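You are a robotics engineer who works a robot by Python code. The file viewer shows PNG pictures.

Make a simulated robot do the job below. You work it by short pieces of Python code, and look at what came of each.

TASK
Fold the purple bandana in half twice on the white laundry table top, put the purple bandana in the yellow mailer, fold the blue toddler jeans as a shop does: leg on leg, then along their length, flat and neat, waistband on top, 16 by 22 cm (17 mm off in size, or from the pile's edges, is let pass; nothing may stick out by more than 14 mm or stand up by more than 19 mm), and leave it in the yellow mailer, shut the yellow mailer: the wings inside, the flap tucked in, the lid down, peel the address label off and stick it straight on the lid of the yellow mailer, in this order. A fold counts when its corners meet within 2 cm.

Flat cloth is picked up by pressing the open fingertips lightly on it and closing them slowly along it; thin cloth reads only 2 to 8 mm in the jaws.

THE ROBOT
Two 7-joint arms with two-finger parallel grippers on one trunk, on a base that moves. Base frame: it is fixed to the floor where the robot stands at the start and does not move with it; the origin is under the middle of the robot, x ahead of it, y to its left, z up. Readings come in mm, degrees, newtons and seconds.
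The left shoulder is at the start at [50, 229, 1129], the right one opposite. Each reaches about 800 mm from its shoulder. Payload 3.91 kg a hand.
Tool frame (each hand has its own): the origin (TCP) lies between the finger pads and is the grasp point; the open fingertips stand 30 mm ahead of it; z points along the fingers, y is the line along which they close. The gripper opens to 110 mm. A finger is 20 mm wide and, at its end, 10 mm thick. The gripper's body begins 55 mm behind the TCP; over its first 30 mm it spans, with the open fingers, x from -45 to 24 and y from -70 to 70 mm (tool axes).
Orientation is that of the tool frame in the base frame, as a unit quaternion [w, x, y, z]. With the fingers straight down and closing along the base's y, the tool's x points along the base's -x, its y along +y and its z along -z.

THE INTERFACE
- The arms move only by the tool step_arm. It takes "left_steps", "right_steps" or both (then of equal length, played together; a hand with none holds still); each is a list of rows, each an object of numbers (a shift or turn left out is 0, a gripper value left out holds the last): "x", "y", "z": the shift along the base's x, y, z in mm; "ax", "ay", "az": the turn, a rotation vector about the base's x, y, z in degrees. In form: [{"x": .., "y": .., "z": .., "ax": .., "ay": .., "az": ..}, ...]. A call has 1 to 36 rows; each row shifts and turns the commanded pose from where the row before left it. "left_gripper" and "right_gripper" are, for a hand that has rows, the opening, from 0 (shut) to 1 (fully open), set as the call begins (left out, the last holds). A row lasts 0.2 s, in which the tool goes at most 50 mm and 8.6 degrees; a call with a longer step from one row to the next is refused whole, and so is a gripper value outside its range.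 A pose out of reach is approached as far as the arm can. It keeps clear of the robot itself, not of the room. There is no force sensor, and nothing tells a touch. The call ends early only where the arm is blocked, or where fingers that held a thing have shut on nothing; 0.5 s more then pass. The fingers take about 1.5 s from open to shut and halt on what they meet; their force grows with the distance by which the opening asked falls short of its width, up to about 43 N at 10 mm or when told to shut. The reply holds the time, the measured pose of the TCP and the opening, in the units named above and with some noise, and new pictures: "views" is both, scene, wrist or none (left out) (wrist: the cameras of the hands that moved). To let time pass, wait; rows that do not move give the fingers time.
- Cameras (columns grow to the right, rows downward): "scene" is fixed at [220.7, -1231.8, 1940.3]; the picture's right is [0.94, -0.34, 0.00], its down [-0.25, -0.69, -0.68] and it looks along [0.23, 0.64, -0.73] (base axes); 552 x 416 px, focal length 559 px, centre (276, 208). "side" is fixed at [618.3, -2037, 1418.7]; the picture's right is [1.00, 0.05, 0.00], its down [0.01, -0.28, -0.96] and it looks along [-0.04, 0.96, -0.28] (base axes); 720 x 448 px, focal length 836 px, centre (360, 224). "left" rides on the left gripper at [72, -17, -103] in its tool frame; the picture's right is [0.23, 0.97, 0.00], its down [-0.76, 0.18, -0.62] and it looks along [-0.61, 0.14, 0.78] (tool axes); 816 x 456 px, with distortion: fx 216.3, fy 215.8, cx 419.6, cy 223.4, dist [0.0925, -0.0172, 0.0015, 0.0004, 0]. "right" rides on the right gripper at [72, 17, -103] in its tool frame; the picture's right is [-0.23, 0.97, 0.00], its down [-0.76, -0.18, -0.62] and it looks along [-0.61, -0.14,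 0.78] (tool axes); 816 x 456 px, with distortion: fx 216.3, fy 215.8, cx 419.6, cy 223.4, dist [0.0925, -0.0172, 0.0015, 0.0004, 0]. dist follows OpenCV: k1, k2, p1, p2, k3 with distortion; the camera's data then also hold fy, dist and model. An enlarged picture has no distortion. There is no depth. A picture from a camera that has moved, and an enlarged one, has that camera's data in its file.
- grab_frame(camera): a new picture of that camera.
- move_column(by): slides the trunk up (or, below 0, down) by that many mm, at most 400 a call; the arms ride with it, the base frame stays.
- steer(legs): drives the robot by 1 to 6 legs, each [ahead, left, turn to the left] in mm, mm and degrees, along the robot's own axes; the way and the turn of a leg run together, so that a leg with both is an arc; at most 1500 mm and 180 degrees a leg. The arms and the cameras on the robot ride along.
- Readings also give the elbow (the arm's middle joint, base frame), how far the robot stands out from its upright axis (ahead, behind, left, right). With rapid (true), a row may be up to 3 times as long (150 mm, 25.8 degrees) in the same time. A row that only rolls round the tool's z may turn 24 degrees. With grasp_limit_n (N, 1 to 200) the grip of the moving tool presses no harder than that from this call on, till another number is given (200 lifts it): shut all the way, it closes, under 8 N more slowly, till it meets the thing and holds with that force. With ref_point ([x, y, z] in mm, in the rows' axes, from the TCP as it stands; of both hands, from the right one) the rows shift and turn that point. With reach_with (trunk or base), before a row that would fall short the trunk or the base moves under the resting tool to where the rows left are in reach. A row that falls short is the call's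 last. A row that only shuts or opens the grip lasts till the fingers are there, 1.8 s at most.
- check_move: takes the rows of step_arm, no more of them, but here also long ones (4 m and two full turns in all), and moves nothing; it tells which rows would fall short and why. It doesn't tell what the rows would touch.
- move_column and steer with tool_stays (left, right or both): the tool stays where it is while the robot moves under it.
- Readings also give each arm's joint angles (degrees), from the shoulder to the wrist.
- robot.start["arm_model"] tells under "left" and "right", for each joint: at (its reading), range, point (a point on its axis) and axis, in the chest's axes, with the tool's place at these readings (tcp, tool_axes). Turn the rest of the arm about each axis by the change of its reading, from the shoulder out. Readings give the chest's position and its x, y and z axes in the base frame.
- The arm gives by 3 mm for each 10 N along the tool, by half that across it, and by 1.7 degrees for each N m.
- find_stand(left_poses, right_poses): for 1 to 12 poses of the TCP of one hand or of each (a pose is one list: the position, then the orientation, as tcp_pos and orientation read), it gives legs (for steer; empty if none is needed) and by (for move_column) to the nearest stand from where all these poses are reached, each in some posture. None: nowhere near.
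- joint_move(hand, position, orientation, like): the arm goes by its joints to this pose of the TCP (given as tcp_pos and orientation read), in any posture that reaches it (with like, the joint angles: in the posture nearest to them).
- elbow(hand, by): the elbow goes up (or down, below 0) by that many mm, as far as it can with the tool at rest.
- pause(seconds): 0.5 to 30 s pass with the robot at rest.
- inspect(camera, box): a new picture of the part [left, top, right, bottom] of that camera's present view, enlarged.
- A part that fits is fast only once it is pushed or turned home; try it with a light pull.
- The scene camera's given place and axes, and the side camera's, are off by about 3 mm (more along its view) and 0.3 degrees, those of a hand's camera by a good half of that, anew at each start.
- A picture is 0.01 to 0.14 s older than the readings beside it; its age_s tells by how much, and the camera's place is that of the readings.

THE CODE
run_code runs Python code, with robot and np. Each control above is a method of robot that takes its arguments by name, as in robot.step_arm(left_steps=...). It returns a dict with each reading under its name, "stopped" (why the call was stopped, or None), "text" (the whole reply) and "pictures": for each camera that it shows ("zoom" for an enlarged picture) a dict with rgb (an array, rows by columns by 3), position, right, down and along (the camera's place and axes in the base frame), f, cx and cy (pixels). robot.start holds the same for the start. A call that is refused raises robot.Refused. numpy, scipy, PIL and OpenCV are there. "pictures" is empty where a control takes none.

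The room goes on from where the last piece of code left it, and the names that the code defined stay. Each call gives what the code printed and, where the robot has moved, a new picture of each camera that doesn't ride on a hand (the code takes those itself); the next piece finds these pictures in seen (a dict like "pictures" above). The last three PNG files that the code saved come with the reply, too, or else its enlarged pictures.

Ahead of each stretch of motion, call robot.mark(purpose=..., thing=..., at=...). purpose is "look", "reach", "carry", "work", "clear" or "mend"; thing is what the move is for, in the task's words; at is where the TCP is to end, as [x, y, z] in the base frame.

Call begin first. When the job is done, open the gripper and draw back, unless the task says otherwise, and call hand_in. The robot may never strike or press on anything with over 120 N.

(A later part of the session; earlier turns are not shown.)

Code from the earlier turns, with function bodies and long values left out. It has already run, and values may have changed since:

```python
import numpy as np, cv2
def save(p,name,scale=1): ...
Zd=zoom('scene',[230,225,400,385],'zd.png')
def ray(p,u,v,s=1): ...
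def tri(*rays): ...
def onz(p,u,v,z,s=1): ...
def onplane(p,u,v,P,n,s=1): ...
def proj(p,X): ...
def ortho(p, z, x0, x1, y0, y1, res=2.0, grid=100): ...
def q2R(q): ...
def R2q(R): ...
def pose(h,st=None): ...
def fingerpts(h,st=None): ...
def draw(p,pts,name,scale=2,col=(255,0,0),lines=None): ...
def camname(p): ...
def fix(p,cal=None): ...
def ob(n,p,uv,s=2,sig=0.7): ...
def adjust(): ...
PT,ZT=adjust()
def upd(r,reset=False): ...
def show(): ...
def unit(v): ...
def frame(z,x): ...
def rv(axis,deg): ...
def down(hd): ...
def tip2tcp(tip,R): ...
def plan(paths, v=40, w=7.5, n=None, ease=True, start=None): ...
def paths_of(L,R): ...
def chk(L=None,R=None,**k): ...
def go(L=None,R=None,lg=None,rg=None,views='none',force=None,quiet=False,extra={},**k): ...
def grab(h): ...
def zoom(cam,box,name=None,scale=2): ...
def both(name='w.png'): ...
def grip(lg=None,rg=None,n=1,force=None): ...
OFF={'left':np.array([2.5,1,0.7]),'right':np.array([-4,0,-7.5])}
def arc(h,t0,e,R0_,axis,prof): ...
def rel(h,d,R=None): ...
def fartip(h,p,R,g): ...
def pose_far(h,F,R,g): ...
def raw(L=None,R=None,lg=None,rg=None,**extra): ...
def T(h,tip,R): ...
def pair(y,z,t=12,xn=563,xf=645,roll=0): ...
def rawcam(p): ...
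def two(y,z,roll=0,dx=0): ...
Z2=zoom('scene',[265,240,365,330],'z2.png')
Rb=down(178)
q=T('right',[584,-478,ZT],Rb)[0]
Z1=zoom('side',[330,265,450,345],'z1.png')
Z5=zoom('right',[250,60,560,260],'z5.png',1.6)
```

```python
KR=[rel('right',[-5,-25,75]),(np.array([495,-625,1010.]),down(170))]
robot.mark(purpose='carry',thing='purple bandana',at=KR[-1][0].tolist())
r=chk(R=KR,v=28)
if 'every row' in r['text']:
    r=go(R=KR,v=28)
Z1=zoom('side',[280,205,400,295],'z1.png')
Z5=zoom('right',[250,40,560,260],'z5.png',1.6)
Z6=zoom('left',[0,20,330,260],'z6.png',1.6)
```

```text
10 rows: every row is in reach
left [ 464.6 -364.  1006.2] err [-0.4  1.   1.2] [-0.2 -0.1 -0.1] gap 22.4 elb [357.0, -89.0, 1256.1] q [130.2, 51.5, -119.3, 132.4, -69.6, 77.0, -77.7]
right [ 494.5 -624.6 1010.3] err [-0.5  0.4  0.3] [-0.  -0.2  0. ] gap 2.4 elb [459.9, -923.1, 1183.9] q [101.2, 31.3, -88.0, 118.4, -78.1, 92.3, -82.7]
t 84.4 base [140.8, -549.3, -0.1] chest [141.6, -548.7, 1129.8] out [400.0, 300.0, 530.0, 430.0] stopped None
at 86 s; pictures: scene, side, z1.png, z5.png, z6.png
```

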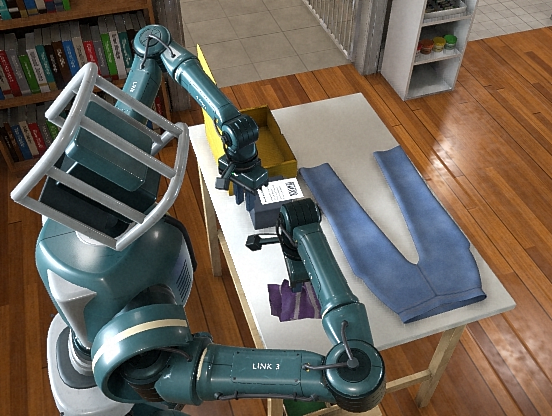

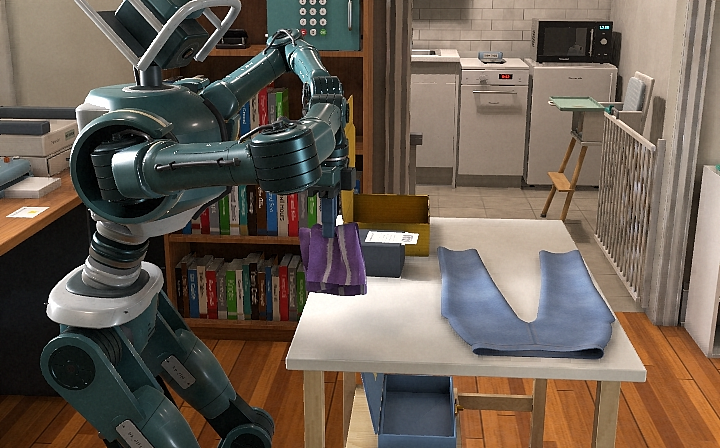

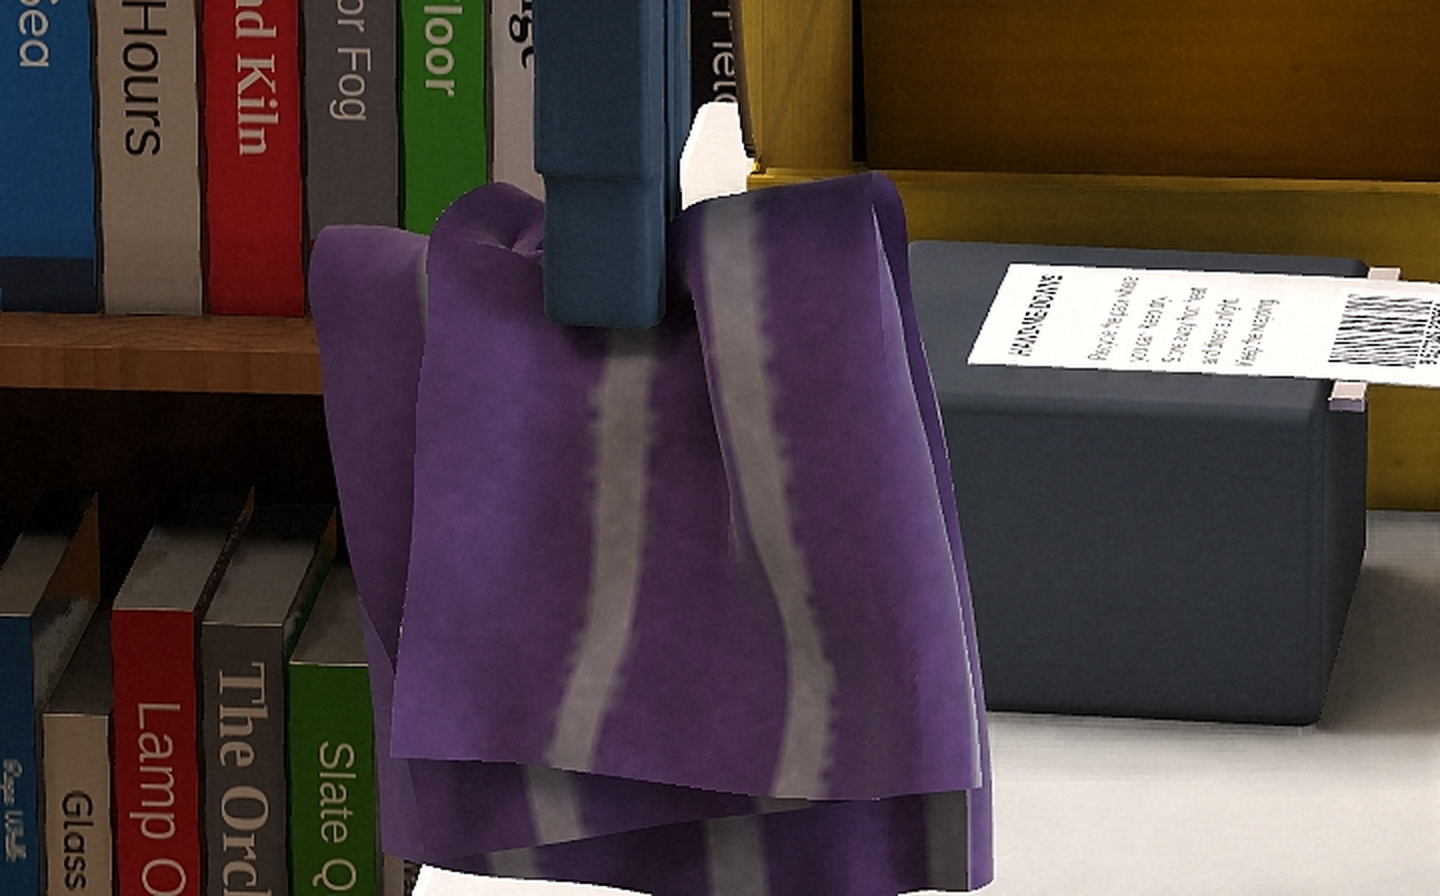

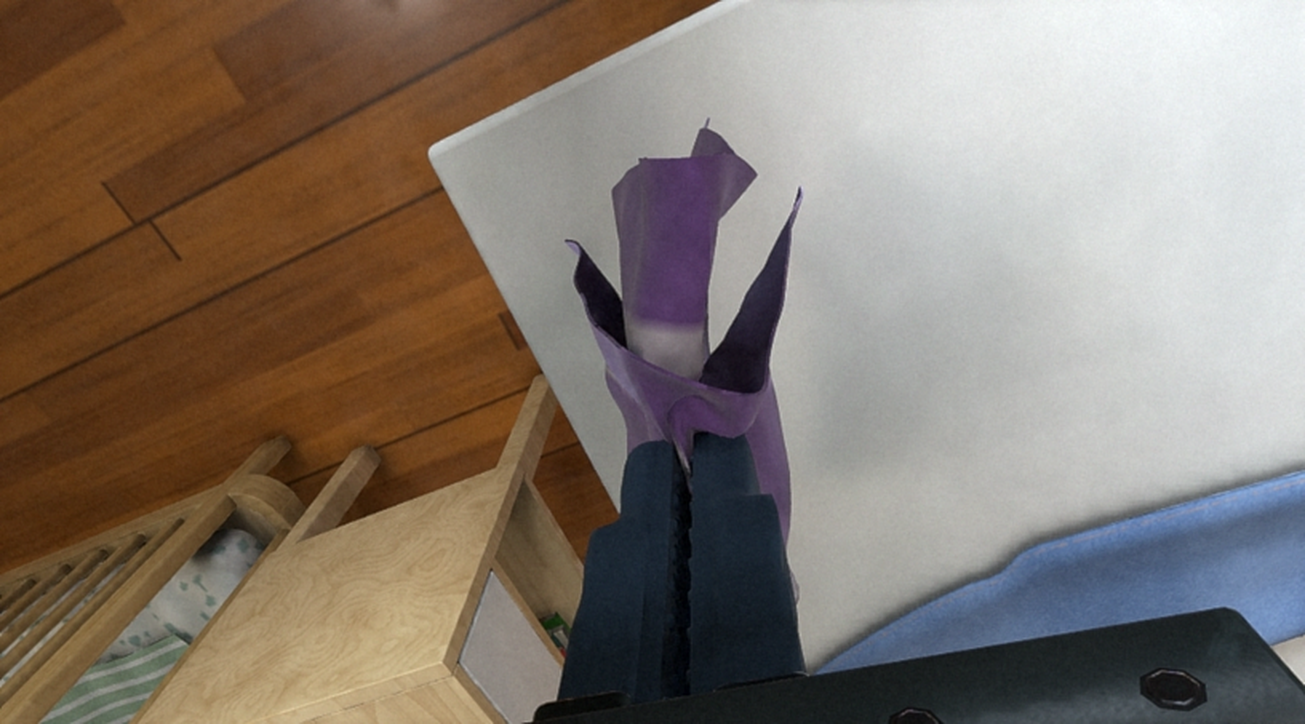

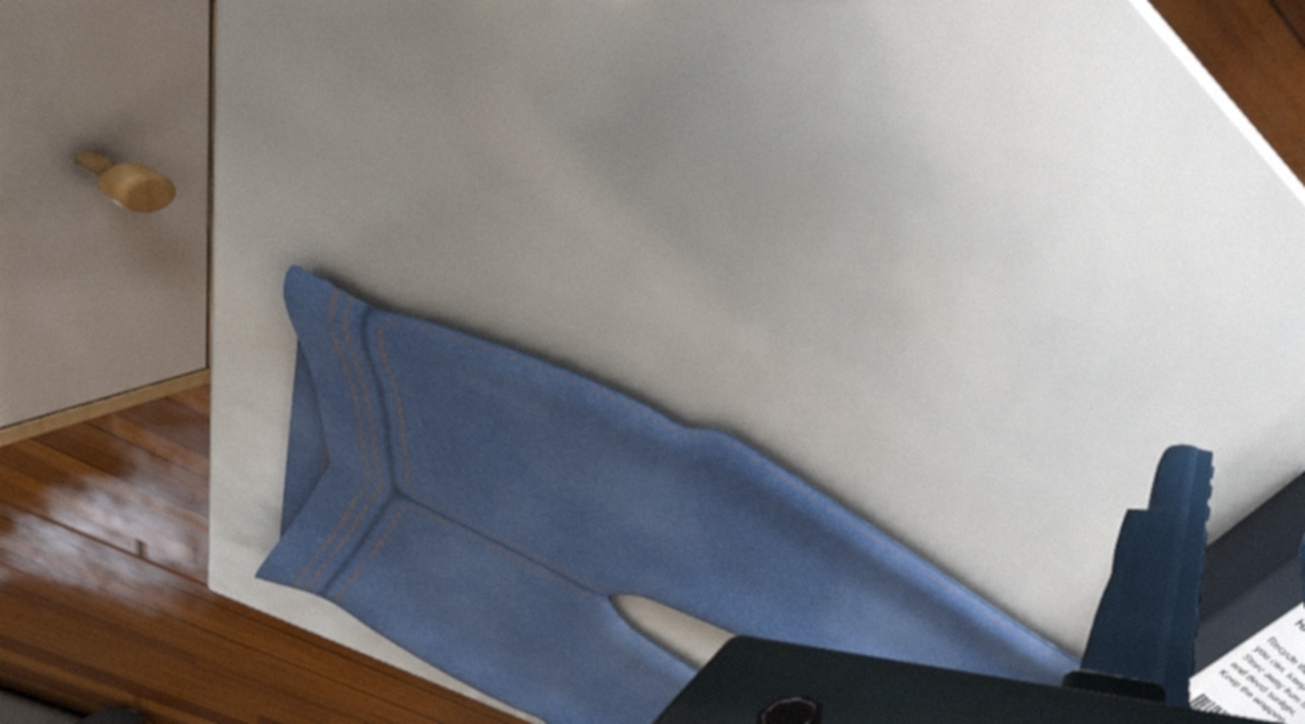

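```python
robot.mark(purpose='carry',thing='purple bandana',at=[180,220,1010])
r=upd(robot.steer(legs=[[-110,60,0],[0,840,0],[0,350,-90]]),True); show()
```

```text
left [ 439.8  251.8 1006.1] err [0. 0. 0.] [0. 0. 0.] gap 22.4 elb [716.9, 355.9, 1256.1] q [130.2, 51.5, -119.3, 132.4, -69.6, 77.0, -77.7]
right [ 178.9  224.4 1010.2] err [0. 0. 0.] [0. 0. 0.] gap 2.4 elb [-118.9, 262.0, 1184.1] q [101.2, 31.3, -88.0, 118.5, -78.1, 92.3, -82.7]
t 98.1 base [258.8, 571.1, -91.0] chest [258.5, 576.3, 1130.0] out [400.0, 300.0, 530.0, 430.0] stopped None
at 98 s; pictures: scene, side
```

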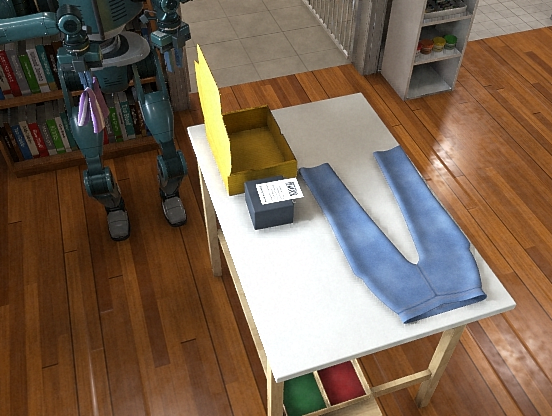

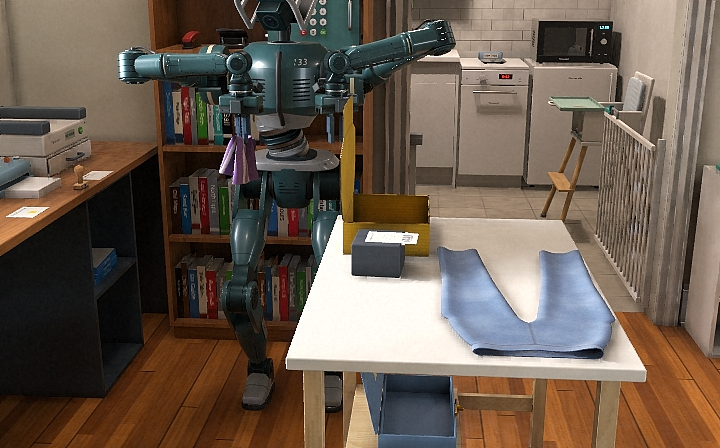

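```python
Z1=zoom('side',[200,115,280,195],'z1.png')
Z2=zoom('scene',[60,60,130,140],'z2.png')
a,b=both()
LB=dict(a=a,b=b)
print(pose('right'))
```

```text
(array([ 178.9,  224.4, 1010.2]), array([[ 1.83097859e-01,  9.83094658e-01, -2.60082186e-04],
       [ 9.83090657e-01, -1.83097859e-01, -2.81689014e-03],
       [-2.81689014e-03,  2.60082186e-04, -9.99995999e-01]]))
at 99 s; pictures: z1.png, z2.png, w.png
```

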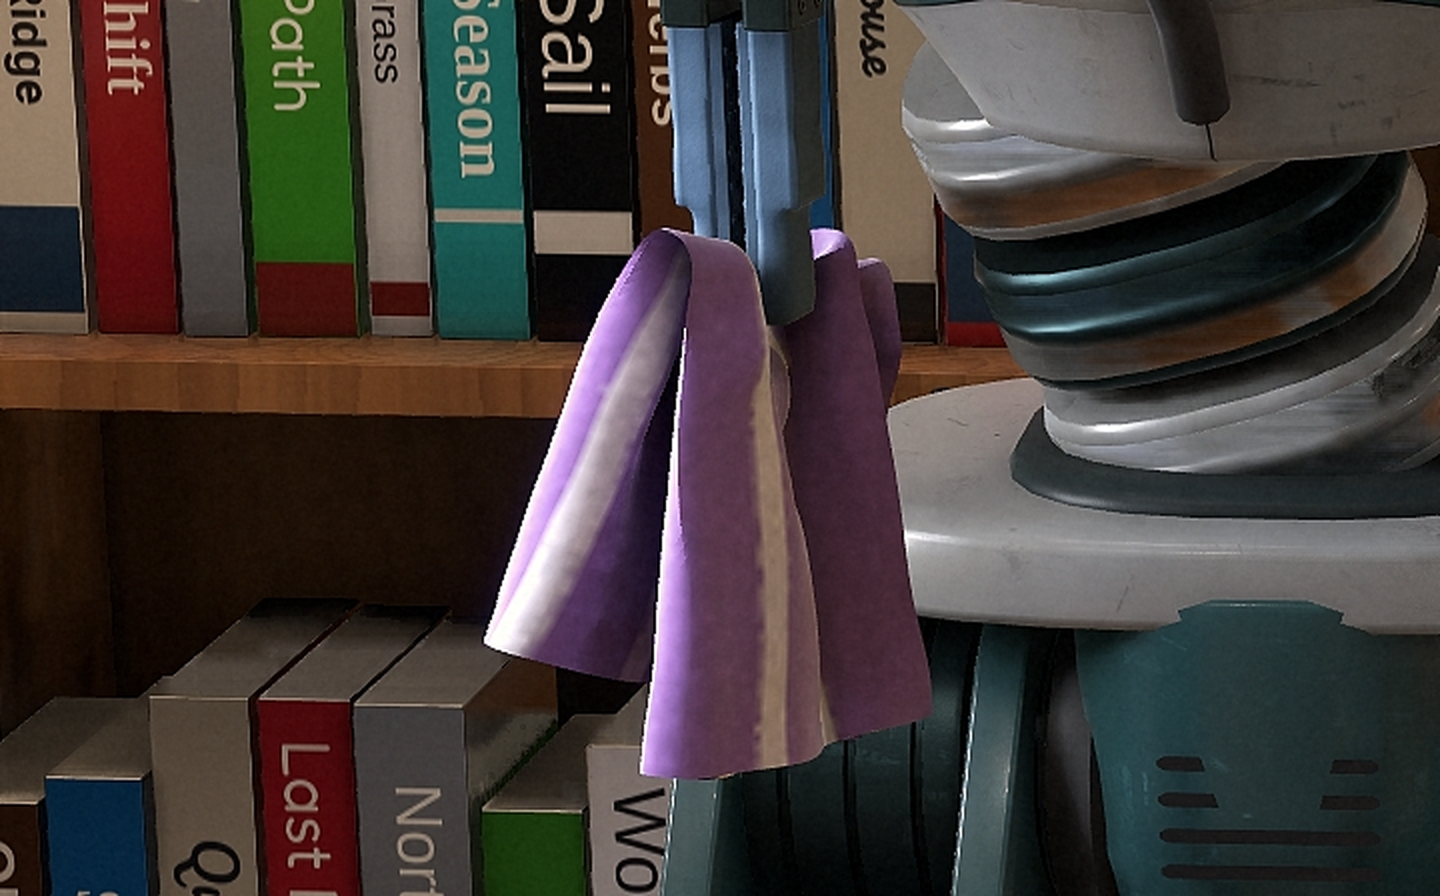

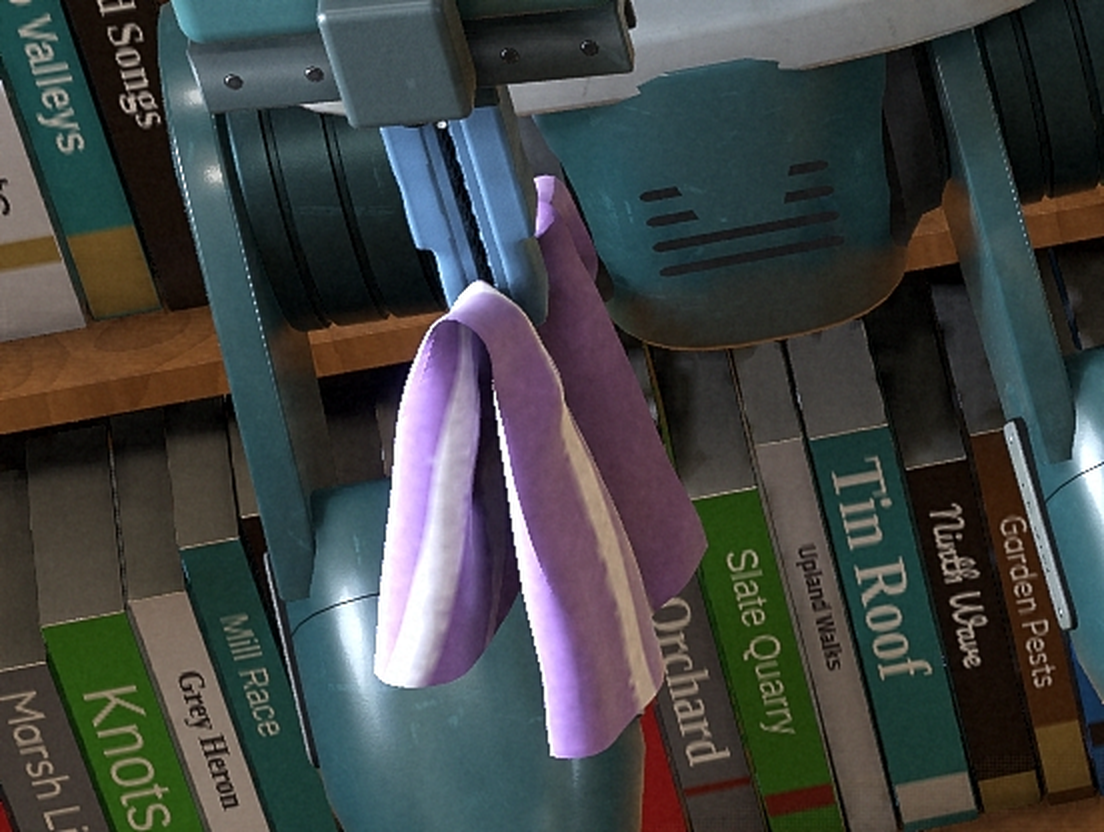

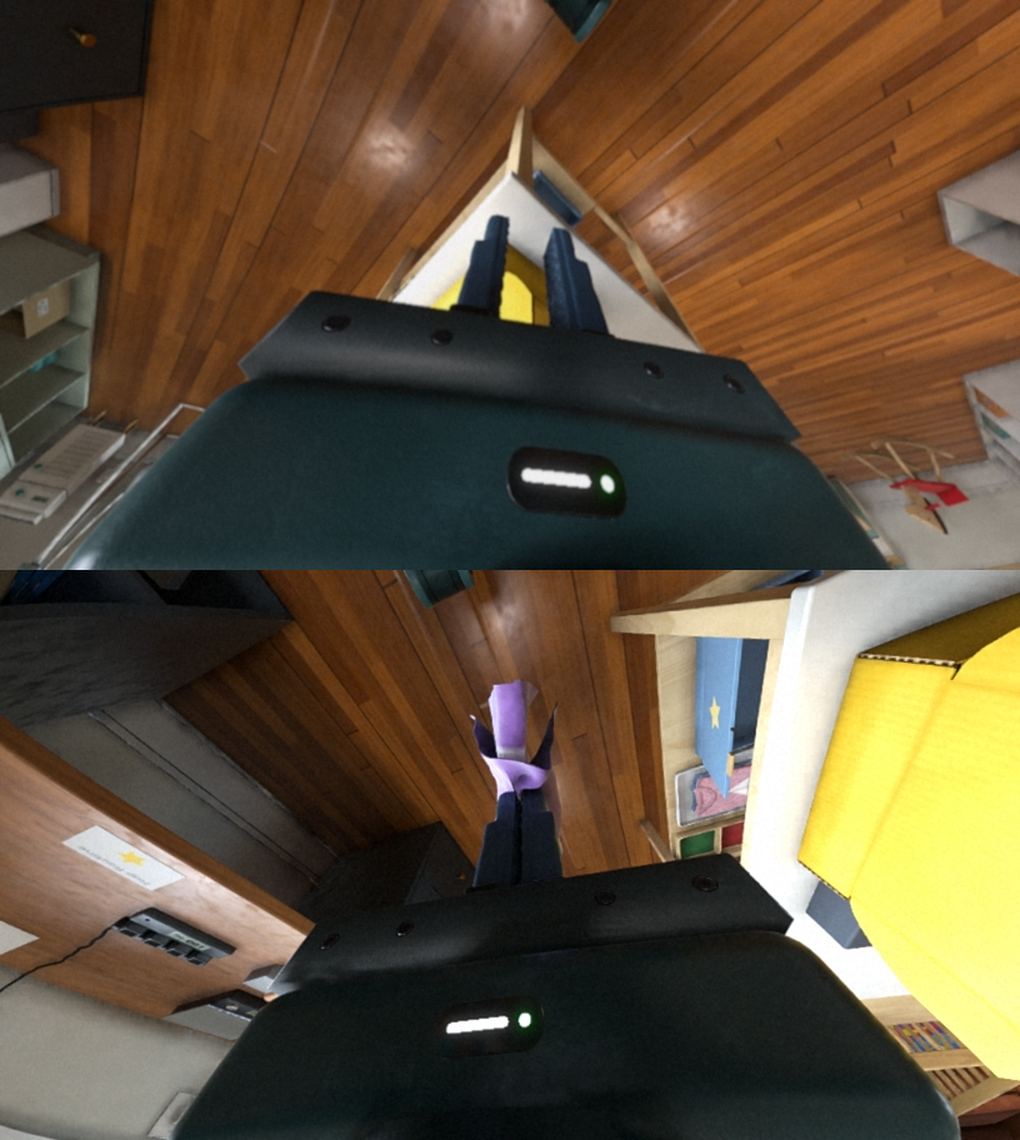

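```python
robot.mark(purpose='carry',thing='purple bandana',at=[1035,-100,1010])
r=upd(robot.steer(legs=[[-105,20,0],[0,840,0],[0,420,-89],[0,580,0]]),True); show()
a,b=both()
```

```text
left [1054.8 -369.8 1005.8] err [0. 0. 0.] [0. 0. 0.] gap 22.4 elb [1158.8, -646.2, 1256.0] q [130.2, 51.5, -119.3, 132.4, -69.6, 77.0, -77.7]
right [1027.4 -109.  1010.3] err [0. 0. 0.] [0. 0. 0.] gap 2.4 elb [1063.8, 188.9, 1183.9] q [101.2, 31.3, -88.0, 118.5, -78.1, 92.3, -82.7]
t 116.4 base [1376.9, -187.2, 179.1] chest [1379.3, -188.0, 1129.9] out [400.0, 300.0, 530.0, 430.0] stopped None
at 117 s; pictures: scene, side, w.png
```

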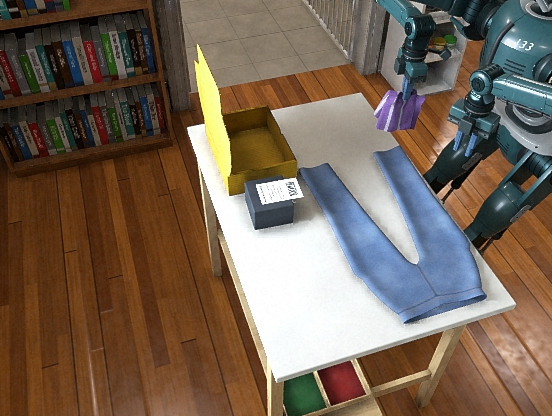

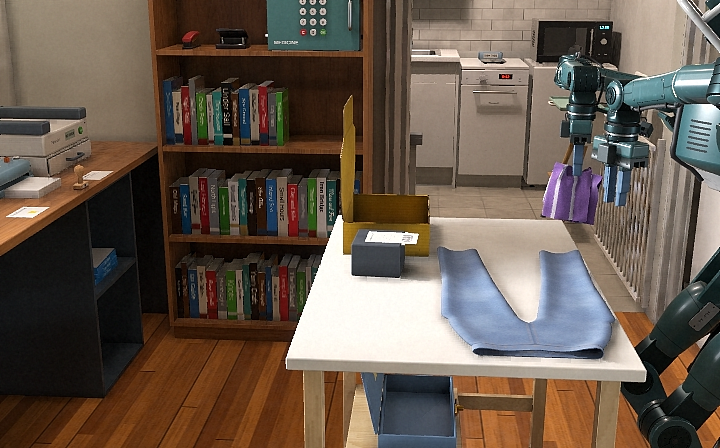

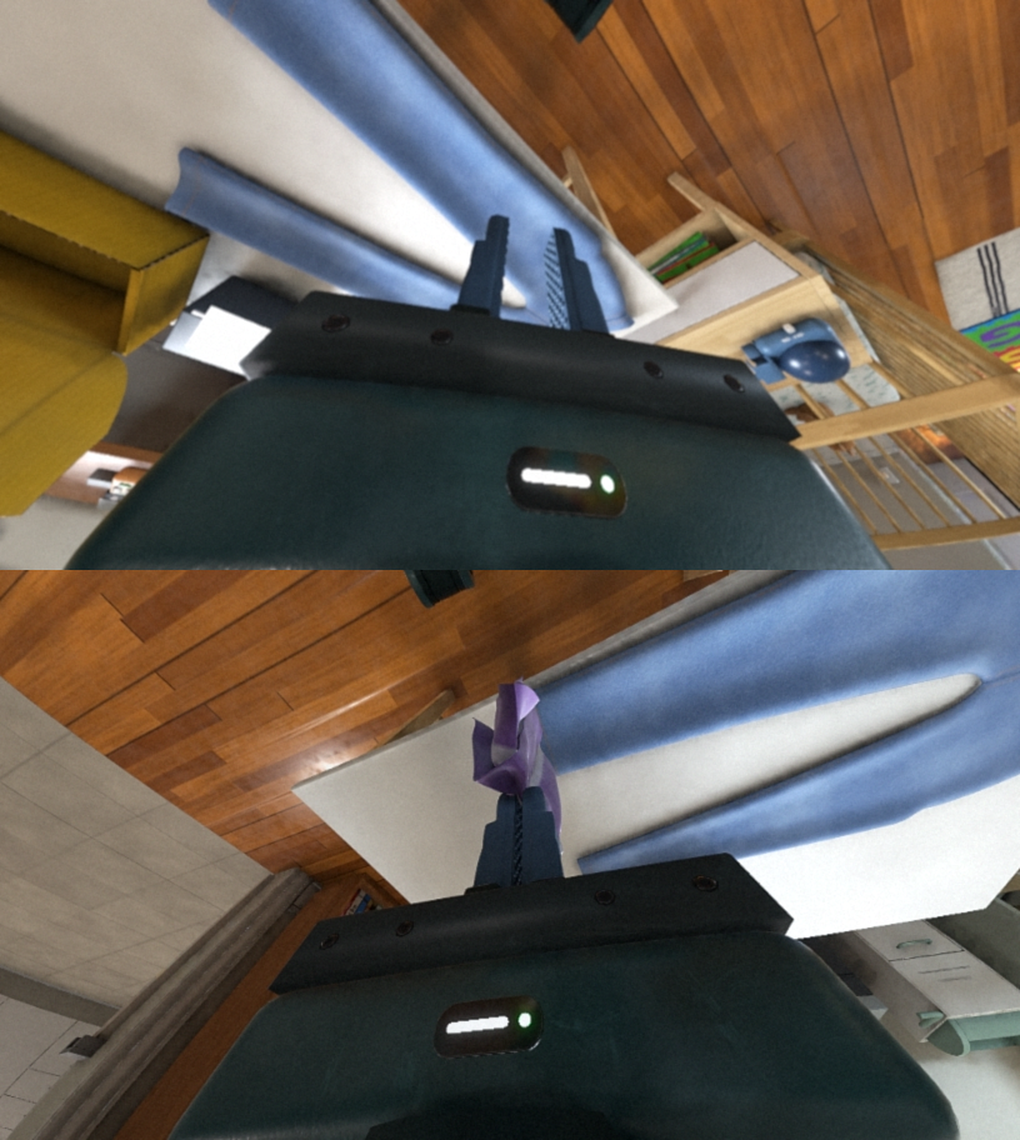

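```python
print('legs',onz(b,450,693-570,0,1.25),onz(a,568,150,0,1.25))
Zs1=zoom('side',[560,130,720,448],'z1.png')
Zs2=zoom('scene',[260,310,480,416],'z2.png')
Zs3=zoom('side',[290,360,650,448],'z3.png')
print('shelf?',onz(fix(Zd),760,697,200,2))
```

```text
legs [1034.3  172.4    0. ] [1018.6 -604.5    0. ]
shelf? [ 792.5 -468.2  200. ]
at 118 s; pictures: z1.png, z2.png, z3.png
```

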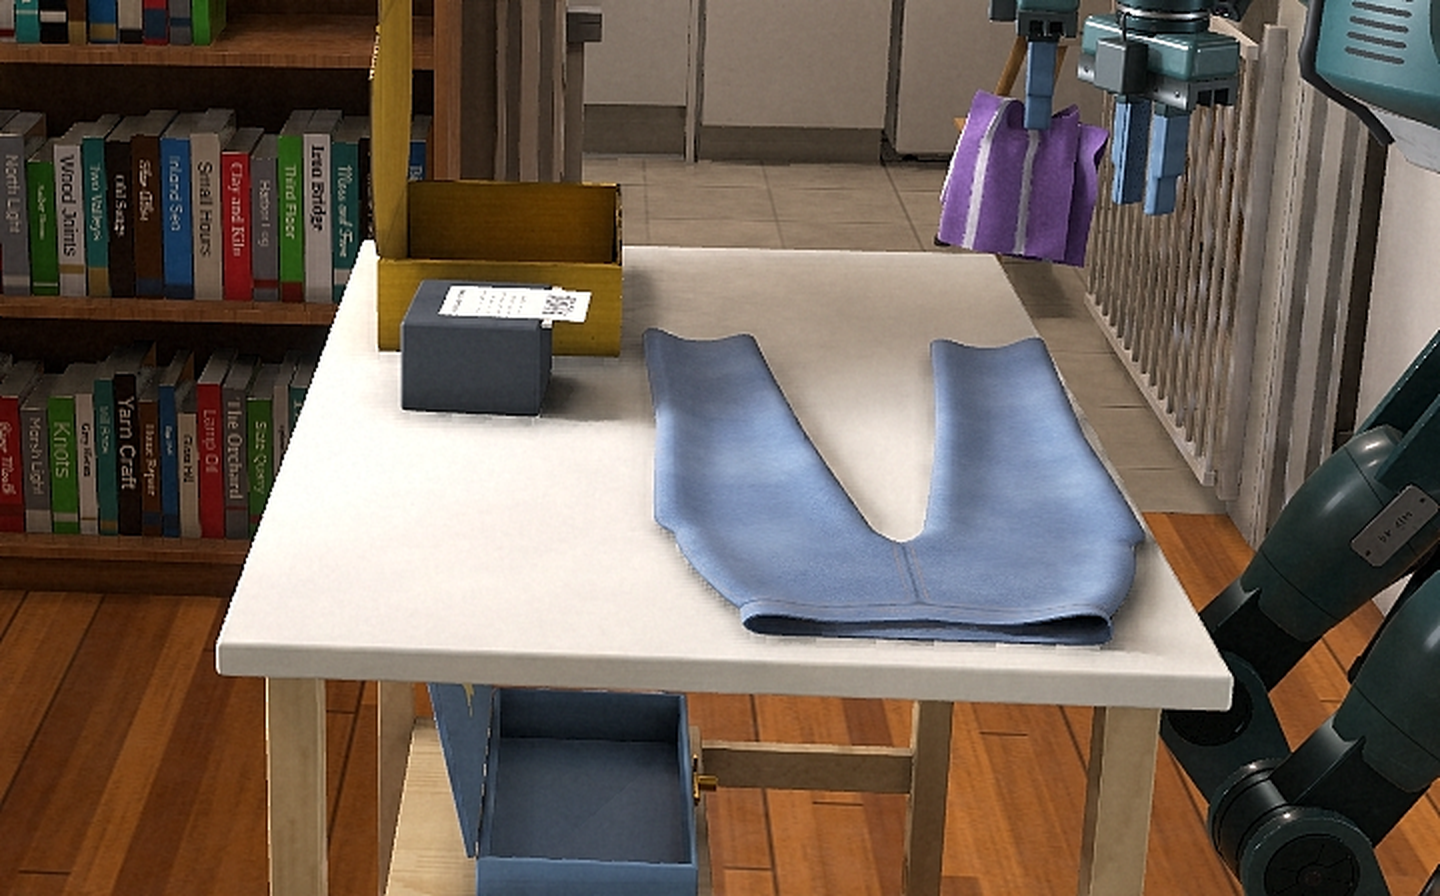

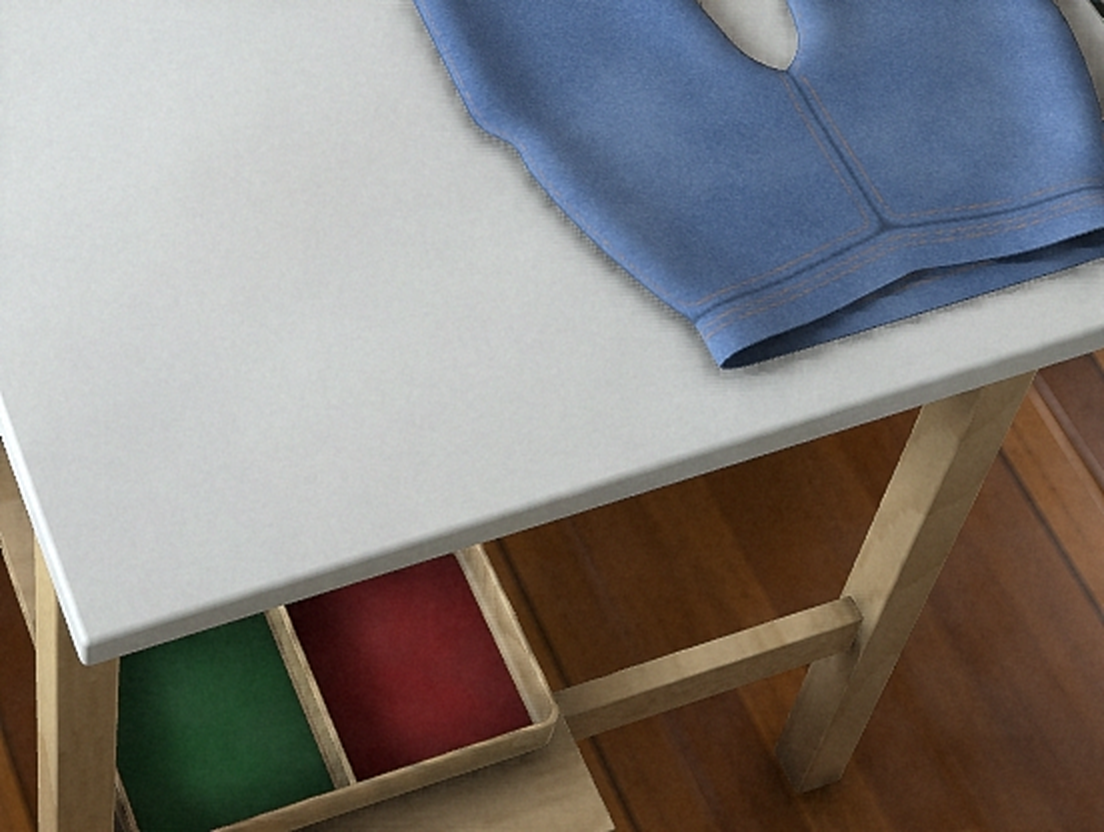

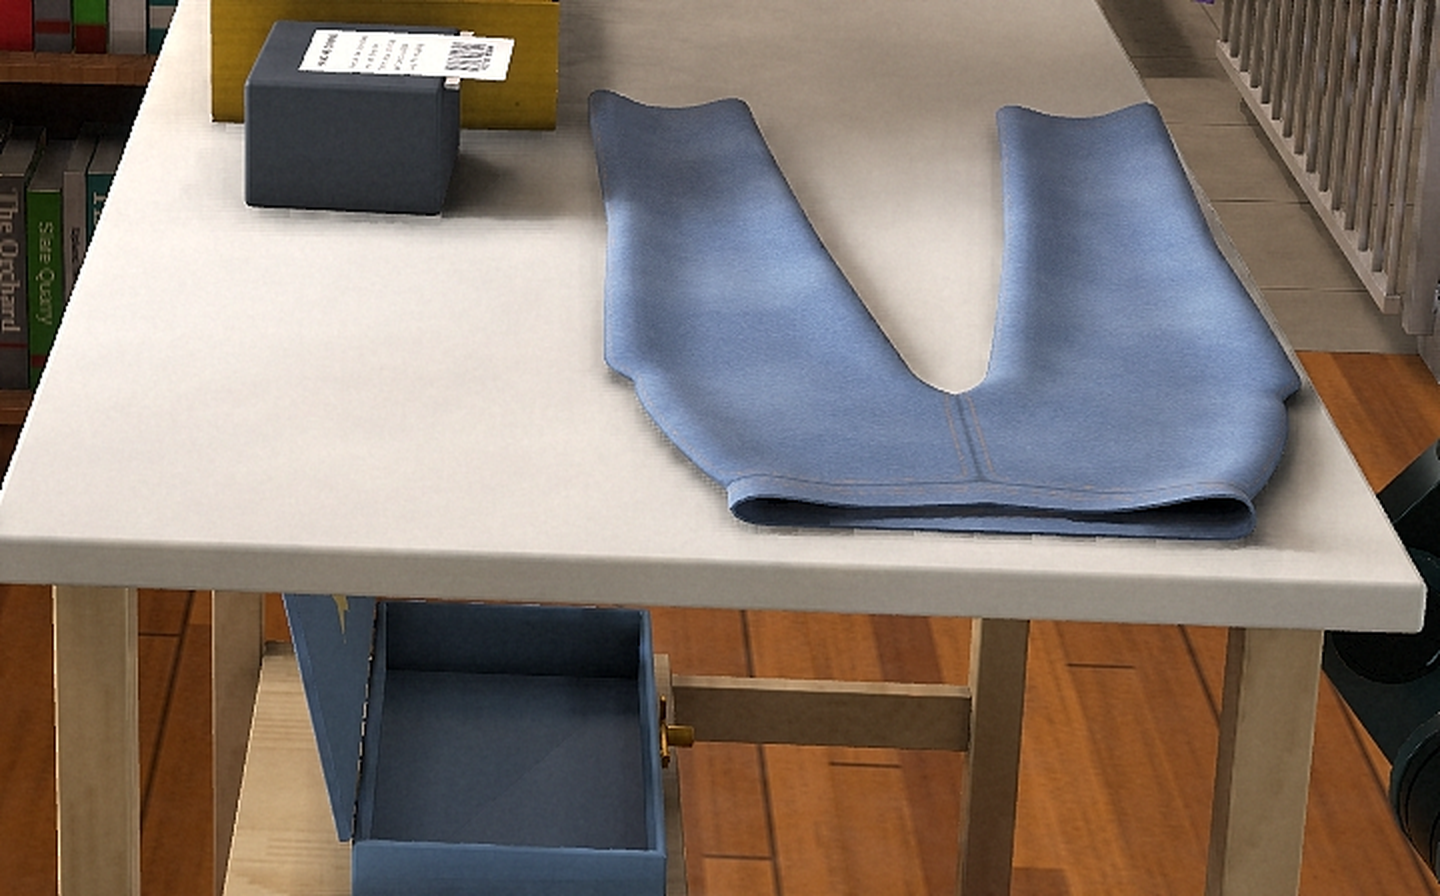

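```python
robot.mark(purpose='carry',thing='purple bandana',at=[590,90,1000])
r=upd(robot.steer(legs=[[187,0,0]]),True); show()
Rb=down(-1.3)
KR=[(np.array([720,10,1030.]),down(-6)),(np.array([598,88,1000.]),Rb),(np.array([598,92,935.]),Rb)]
r=chk(R=KR,v=28)
if 'every row' in r['text']:
    r=go(R=KR,v=28)
Z1=zoom('side',[335,150,445,250],'z1.png')
Z2=zoom('scene',[205,75,315,195],'z2.png')
Z5=zoom('right',[150,0,700,260],'z5.png',1.6)
```

```text
left [ 864.3 -368.1 1005.2] err [0. 0. 0.] [0. 0. 0.] gap 22.4 elb [971.0, -644.1, 1256.0] q [130.2, 51.5, -119.3, 132.3, -69.5, 77.0, -77.8]
right [ 836.1 -107.5 1009.4] err [0. 0. 0.] [0. 0. 0.] gap 2.4 elb [874.1, 191.1, 1183.9] q [101.1, 31.3, -88.0, 118.4, -78.0, 92.3, -82.8]
t 119.7 base [1190.5, -182.7, 179.2] chest [1188.1, -185.6, 1129.9] out [400.0, 300.0, 530.0, 430.0] stopped None
16 rows: every row is in reach
left [ 866.  -368.6 1006.3] err [ 1.7 -0.5  1.1] [0.1 0.3 0. ] gap 22.4 elb [971.0, -644.1, 1256.0] q [130.2, 51.5, -119.3, 132.4, -69.6, 77.0, -77.7]
right [599.2  91.9 935.6] err [ 1.2 -0.1  0.6] [ 0.   0.  -0.3] gap 2.4 elb [877.0, 205.9, 1131.0] q [90.4, 34.7, -91.6, 61.4, -89.1, 88.9, -152.3]
t 123.5 base [1190.6, -182.7, 179.2] chest [1190.0, -185.9, 1129.9] out [640.0, 300.0, 530.0, 450.0] stopped None
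at 124 s; pictures: scene, side, z1.png, z2.png, z5.png
```

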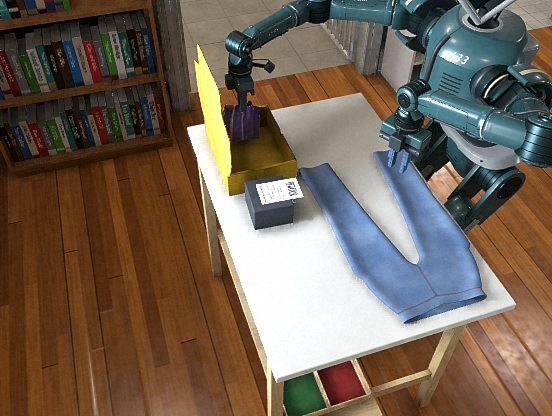

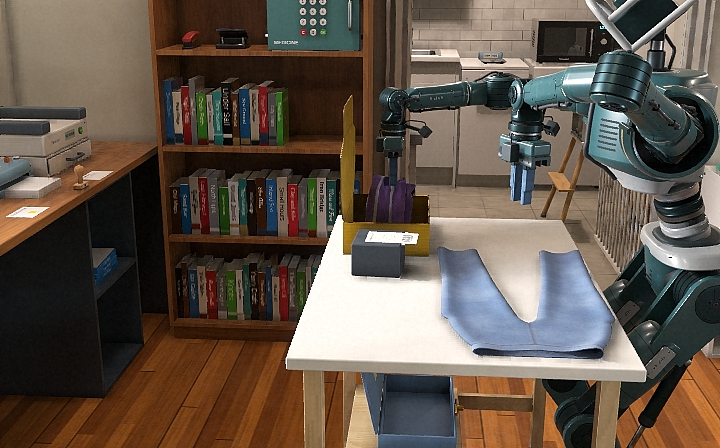

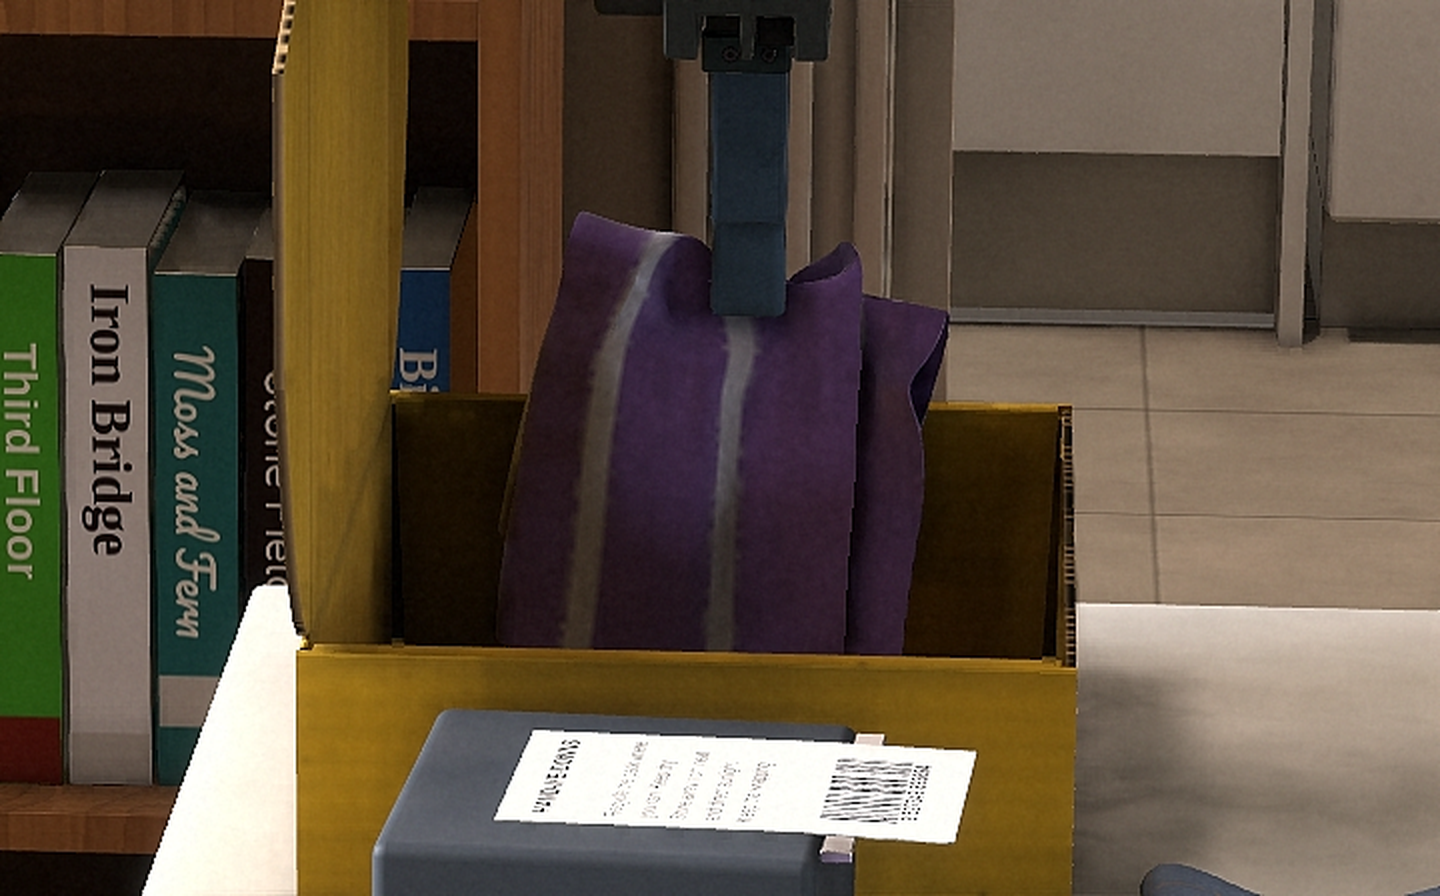

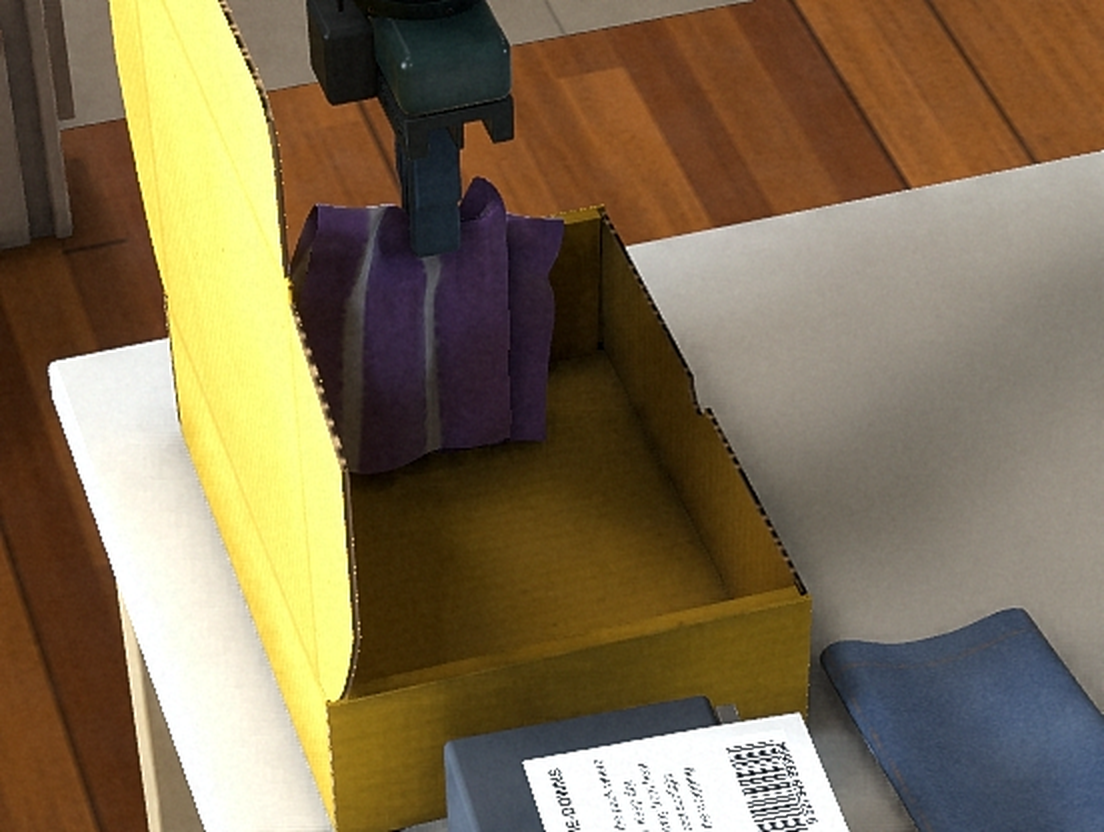

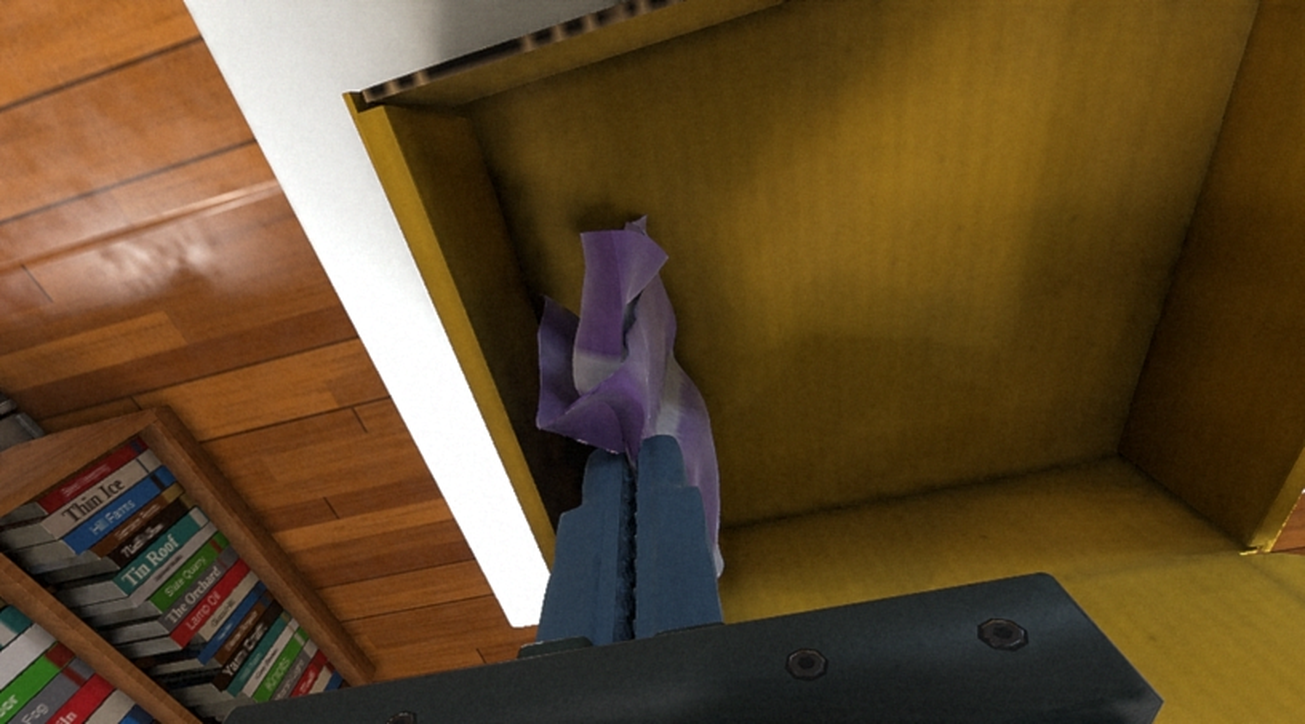

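```python
p,Rm=pose('right'); told=p+Rm@np.array([0,0,30.])+np.array([0,-11.2,0])
m=tri(ray(Z1,749,316,2),ray(Z2,436,253,2)); print(m,m[0]-told)
print('A',tri(ray(Z2,545,440,2),ray(Z5,646,215,1.6)))
print('B?',tri(ray(Z2,511,442,2),ray(Z5,655,290,1.6)))
print('box corner top',tri(ray(Z2,604,206,2),ray(Z5,345,93,1.6),ray(Z1,1071,407,2)))
print('floor corners',onz(Z2,603,349,ZT+3,2),onz(Z5,468,118,ZT+3+7,1.6),onz(Z5,1120,452,ZT+3+7,1.6))
Z6=zoom('right',[330,40,470,170],'z6.png',1.6)
Z7=zoom('scene',[225,100,275,150],'z7.png')
```

```text
(array([597.3,  79. , 898. ]), [0.8, 0.8]) [-1.9 -1.7 -7.6]
A (array([643.6,  77.4, 779.9]), [0.3, 0.3])
B? (array([622.4,  78. , 785.9]), [5.3, 5.3])
box corner top (array([695. , 140.9, 855.8]), [1.1, 1.1, 1.2])
floor corners [690.6 129.9 780.6] [688.  130.1 787.6] [ 488.9 -122.6  787.6]
at 124 s; pictures: z6.png, z7.png
```

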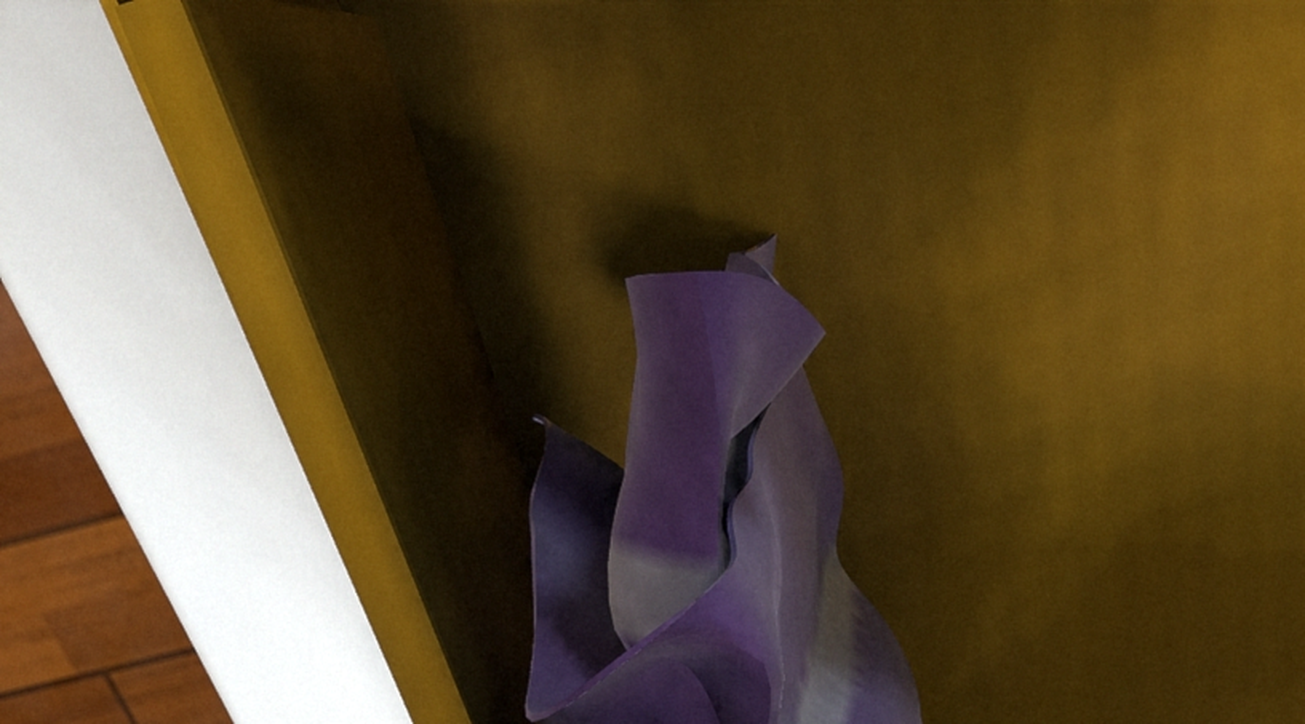

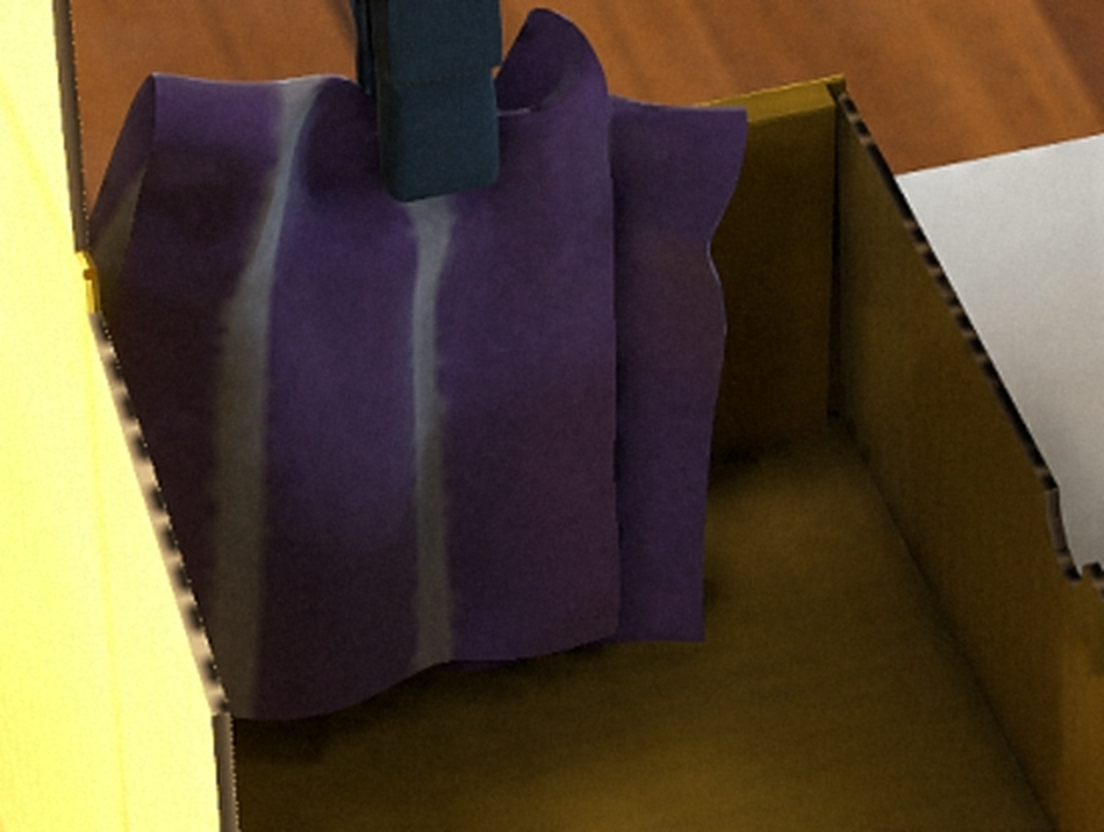

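```python
OFF['right']=np.array([-1.5,-1.7,-7.6]); ZF=ZT+3
prof=[(66,121),(52,108),(38,95),(22,74),(3,47),(-12,22),(-20,8)]
KR=[T('right',[596,y,ZF+z],Rb) for y,z in prof]
robot.mark(purpose='carry',thing='purple bandana',at=KR[-1][0].tolist())
r=go(R=KR,v=16)
Z2=zoom('scene',[215,100,305,190],'z2.png')
Z5=zoom('right',[200,60,560,260],'z5.png',1.6)
```

```text
left [ 866.  -368.6 1006.2] err [ 1.7 -0.5  1. ] [0.1 0.3 0. ] gap 22.4 elb [971.0, -644.1, 1256.0] q [130.2, 51.5, -119.3, 132.4, -69.6, 77.0, -77.7]
right [598.4 -18.1 827.1] err [0.9 0.2 0.9] [ 0.2 -0.   0.2] gap 2.4 elb [849.9, 134.9, 1078.1] q [80.2, 20.2, -94.2, 55.4, -93.5, 78.6, -143.5]
t 126.4 base [1190.6, -182.7, 179.2] chest [1190.0, -185.9, 1129.9] out [640.0, 300.0, 530.0, 380.0] stopped None
at 127 s; pictures: scene, side, z2.png, z5.png
```

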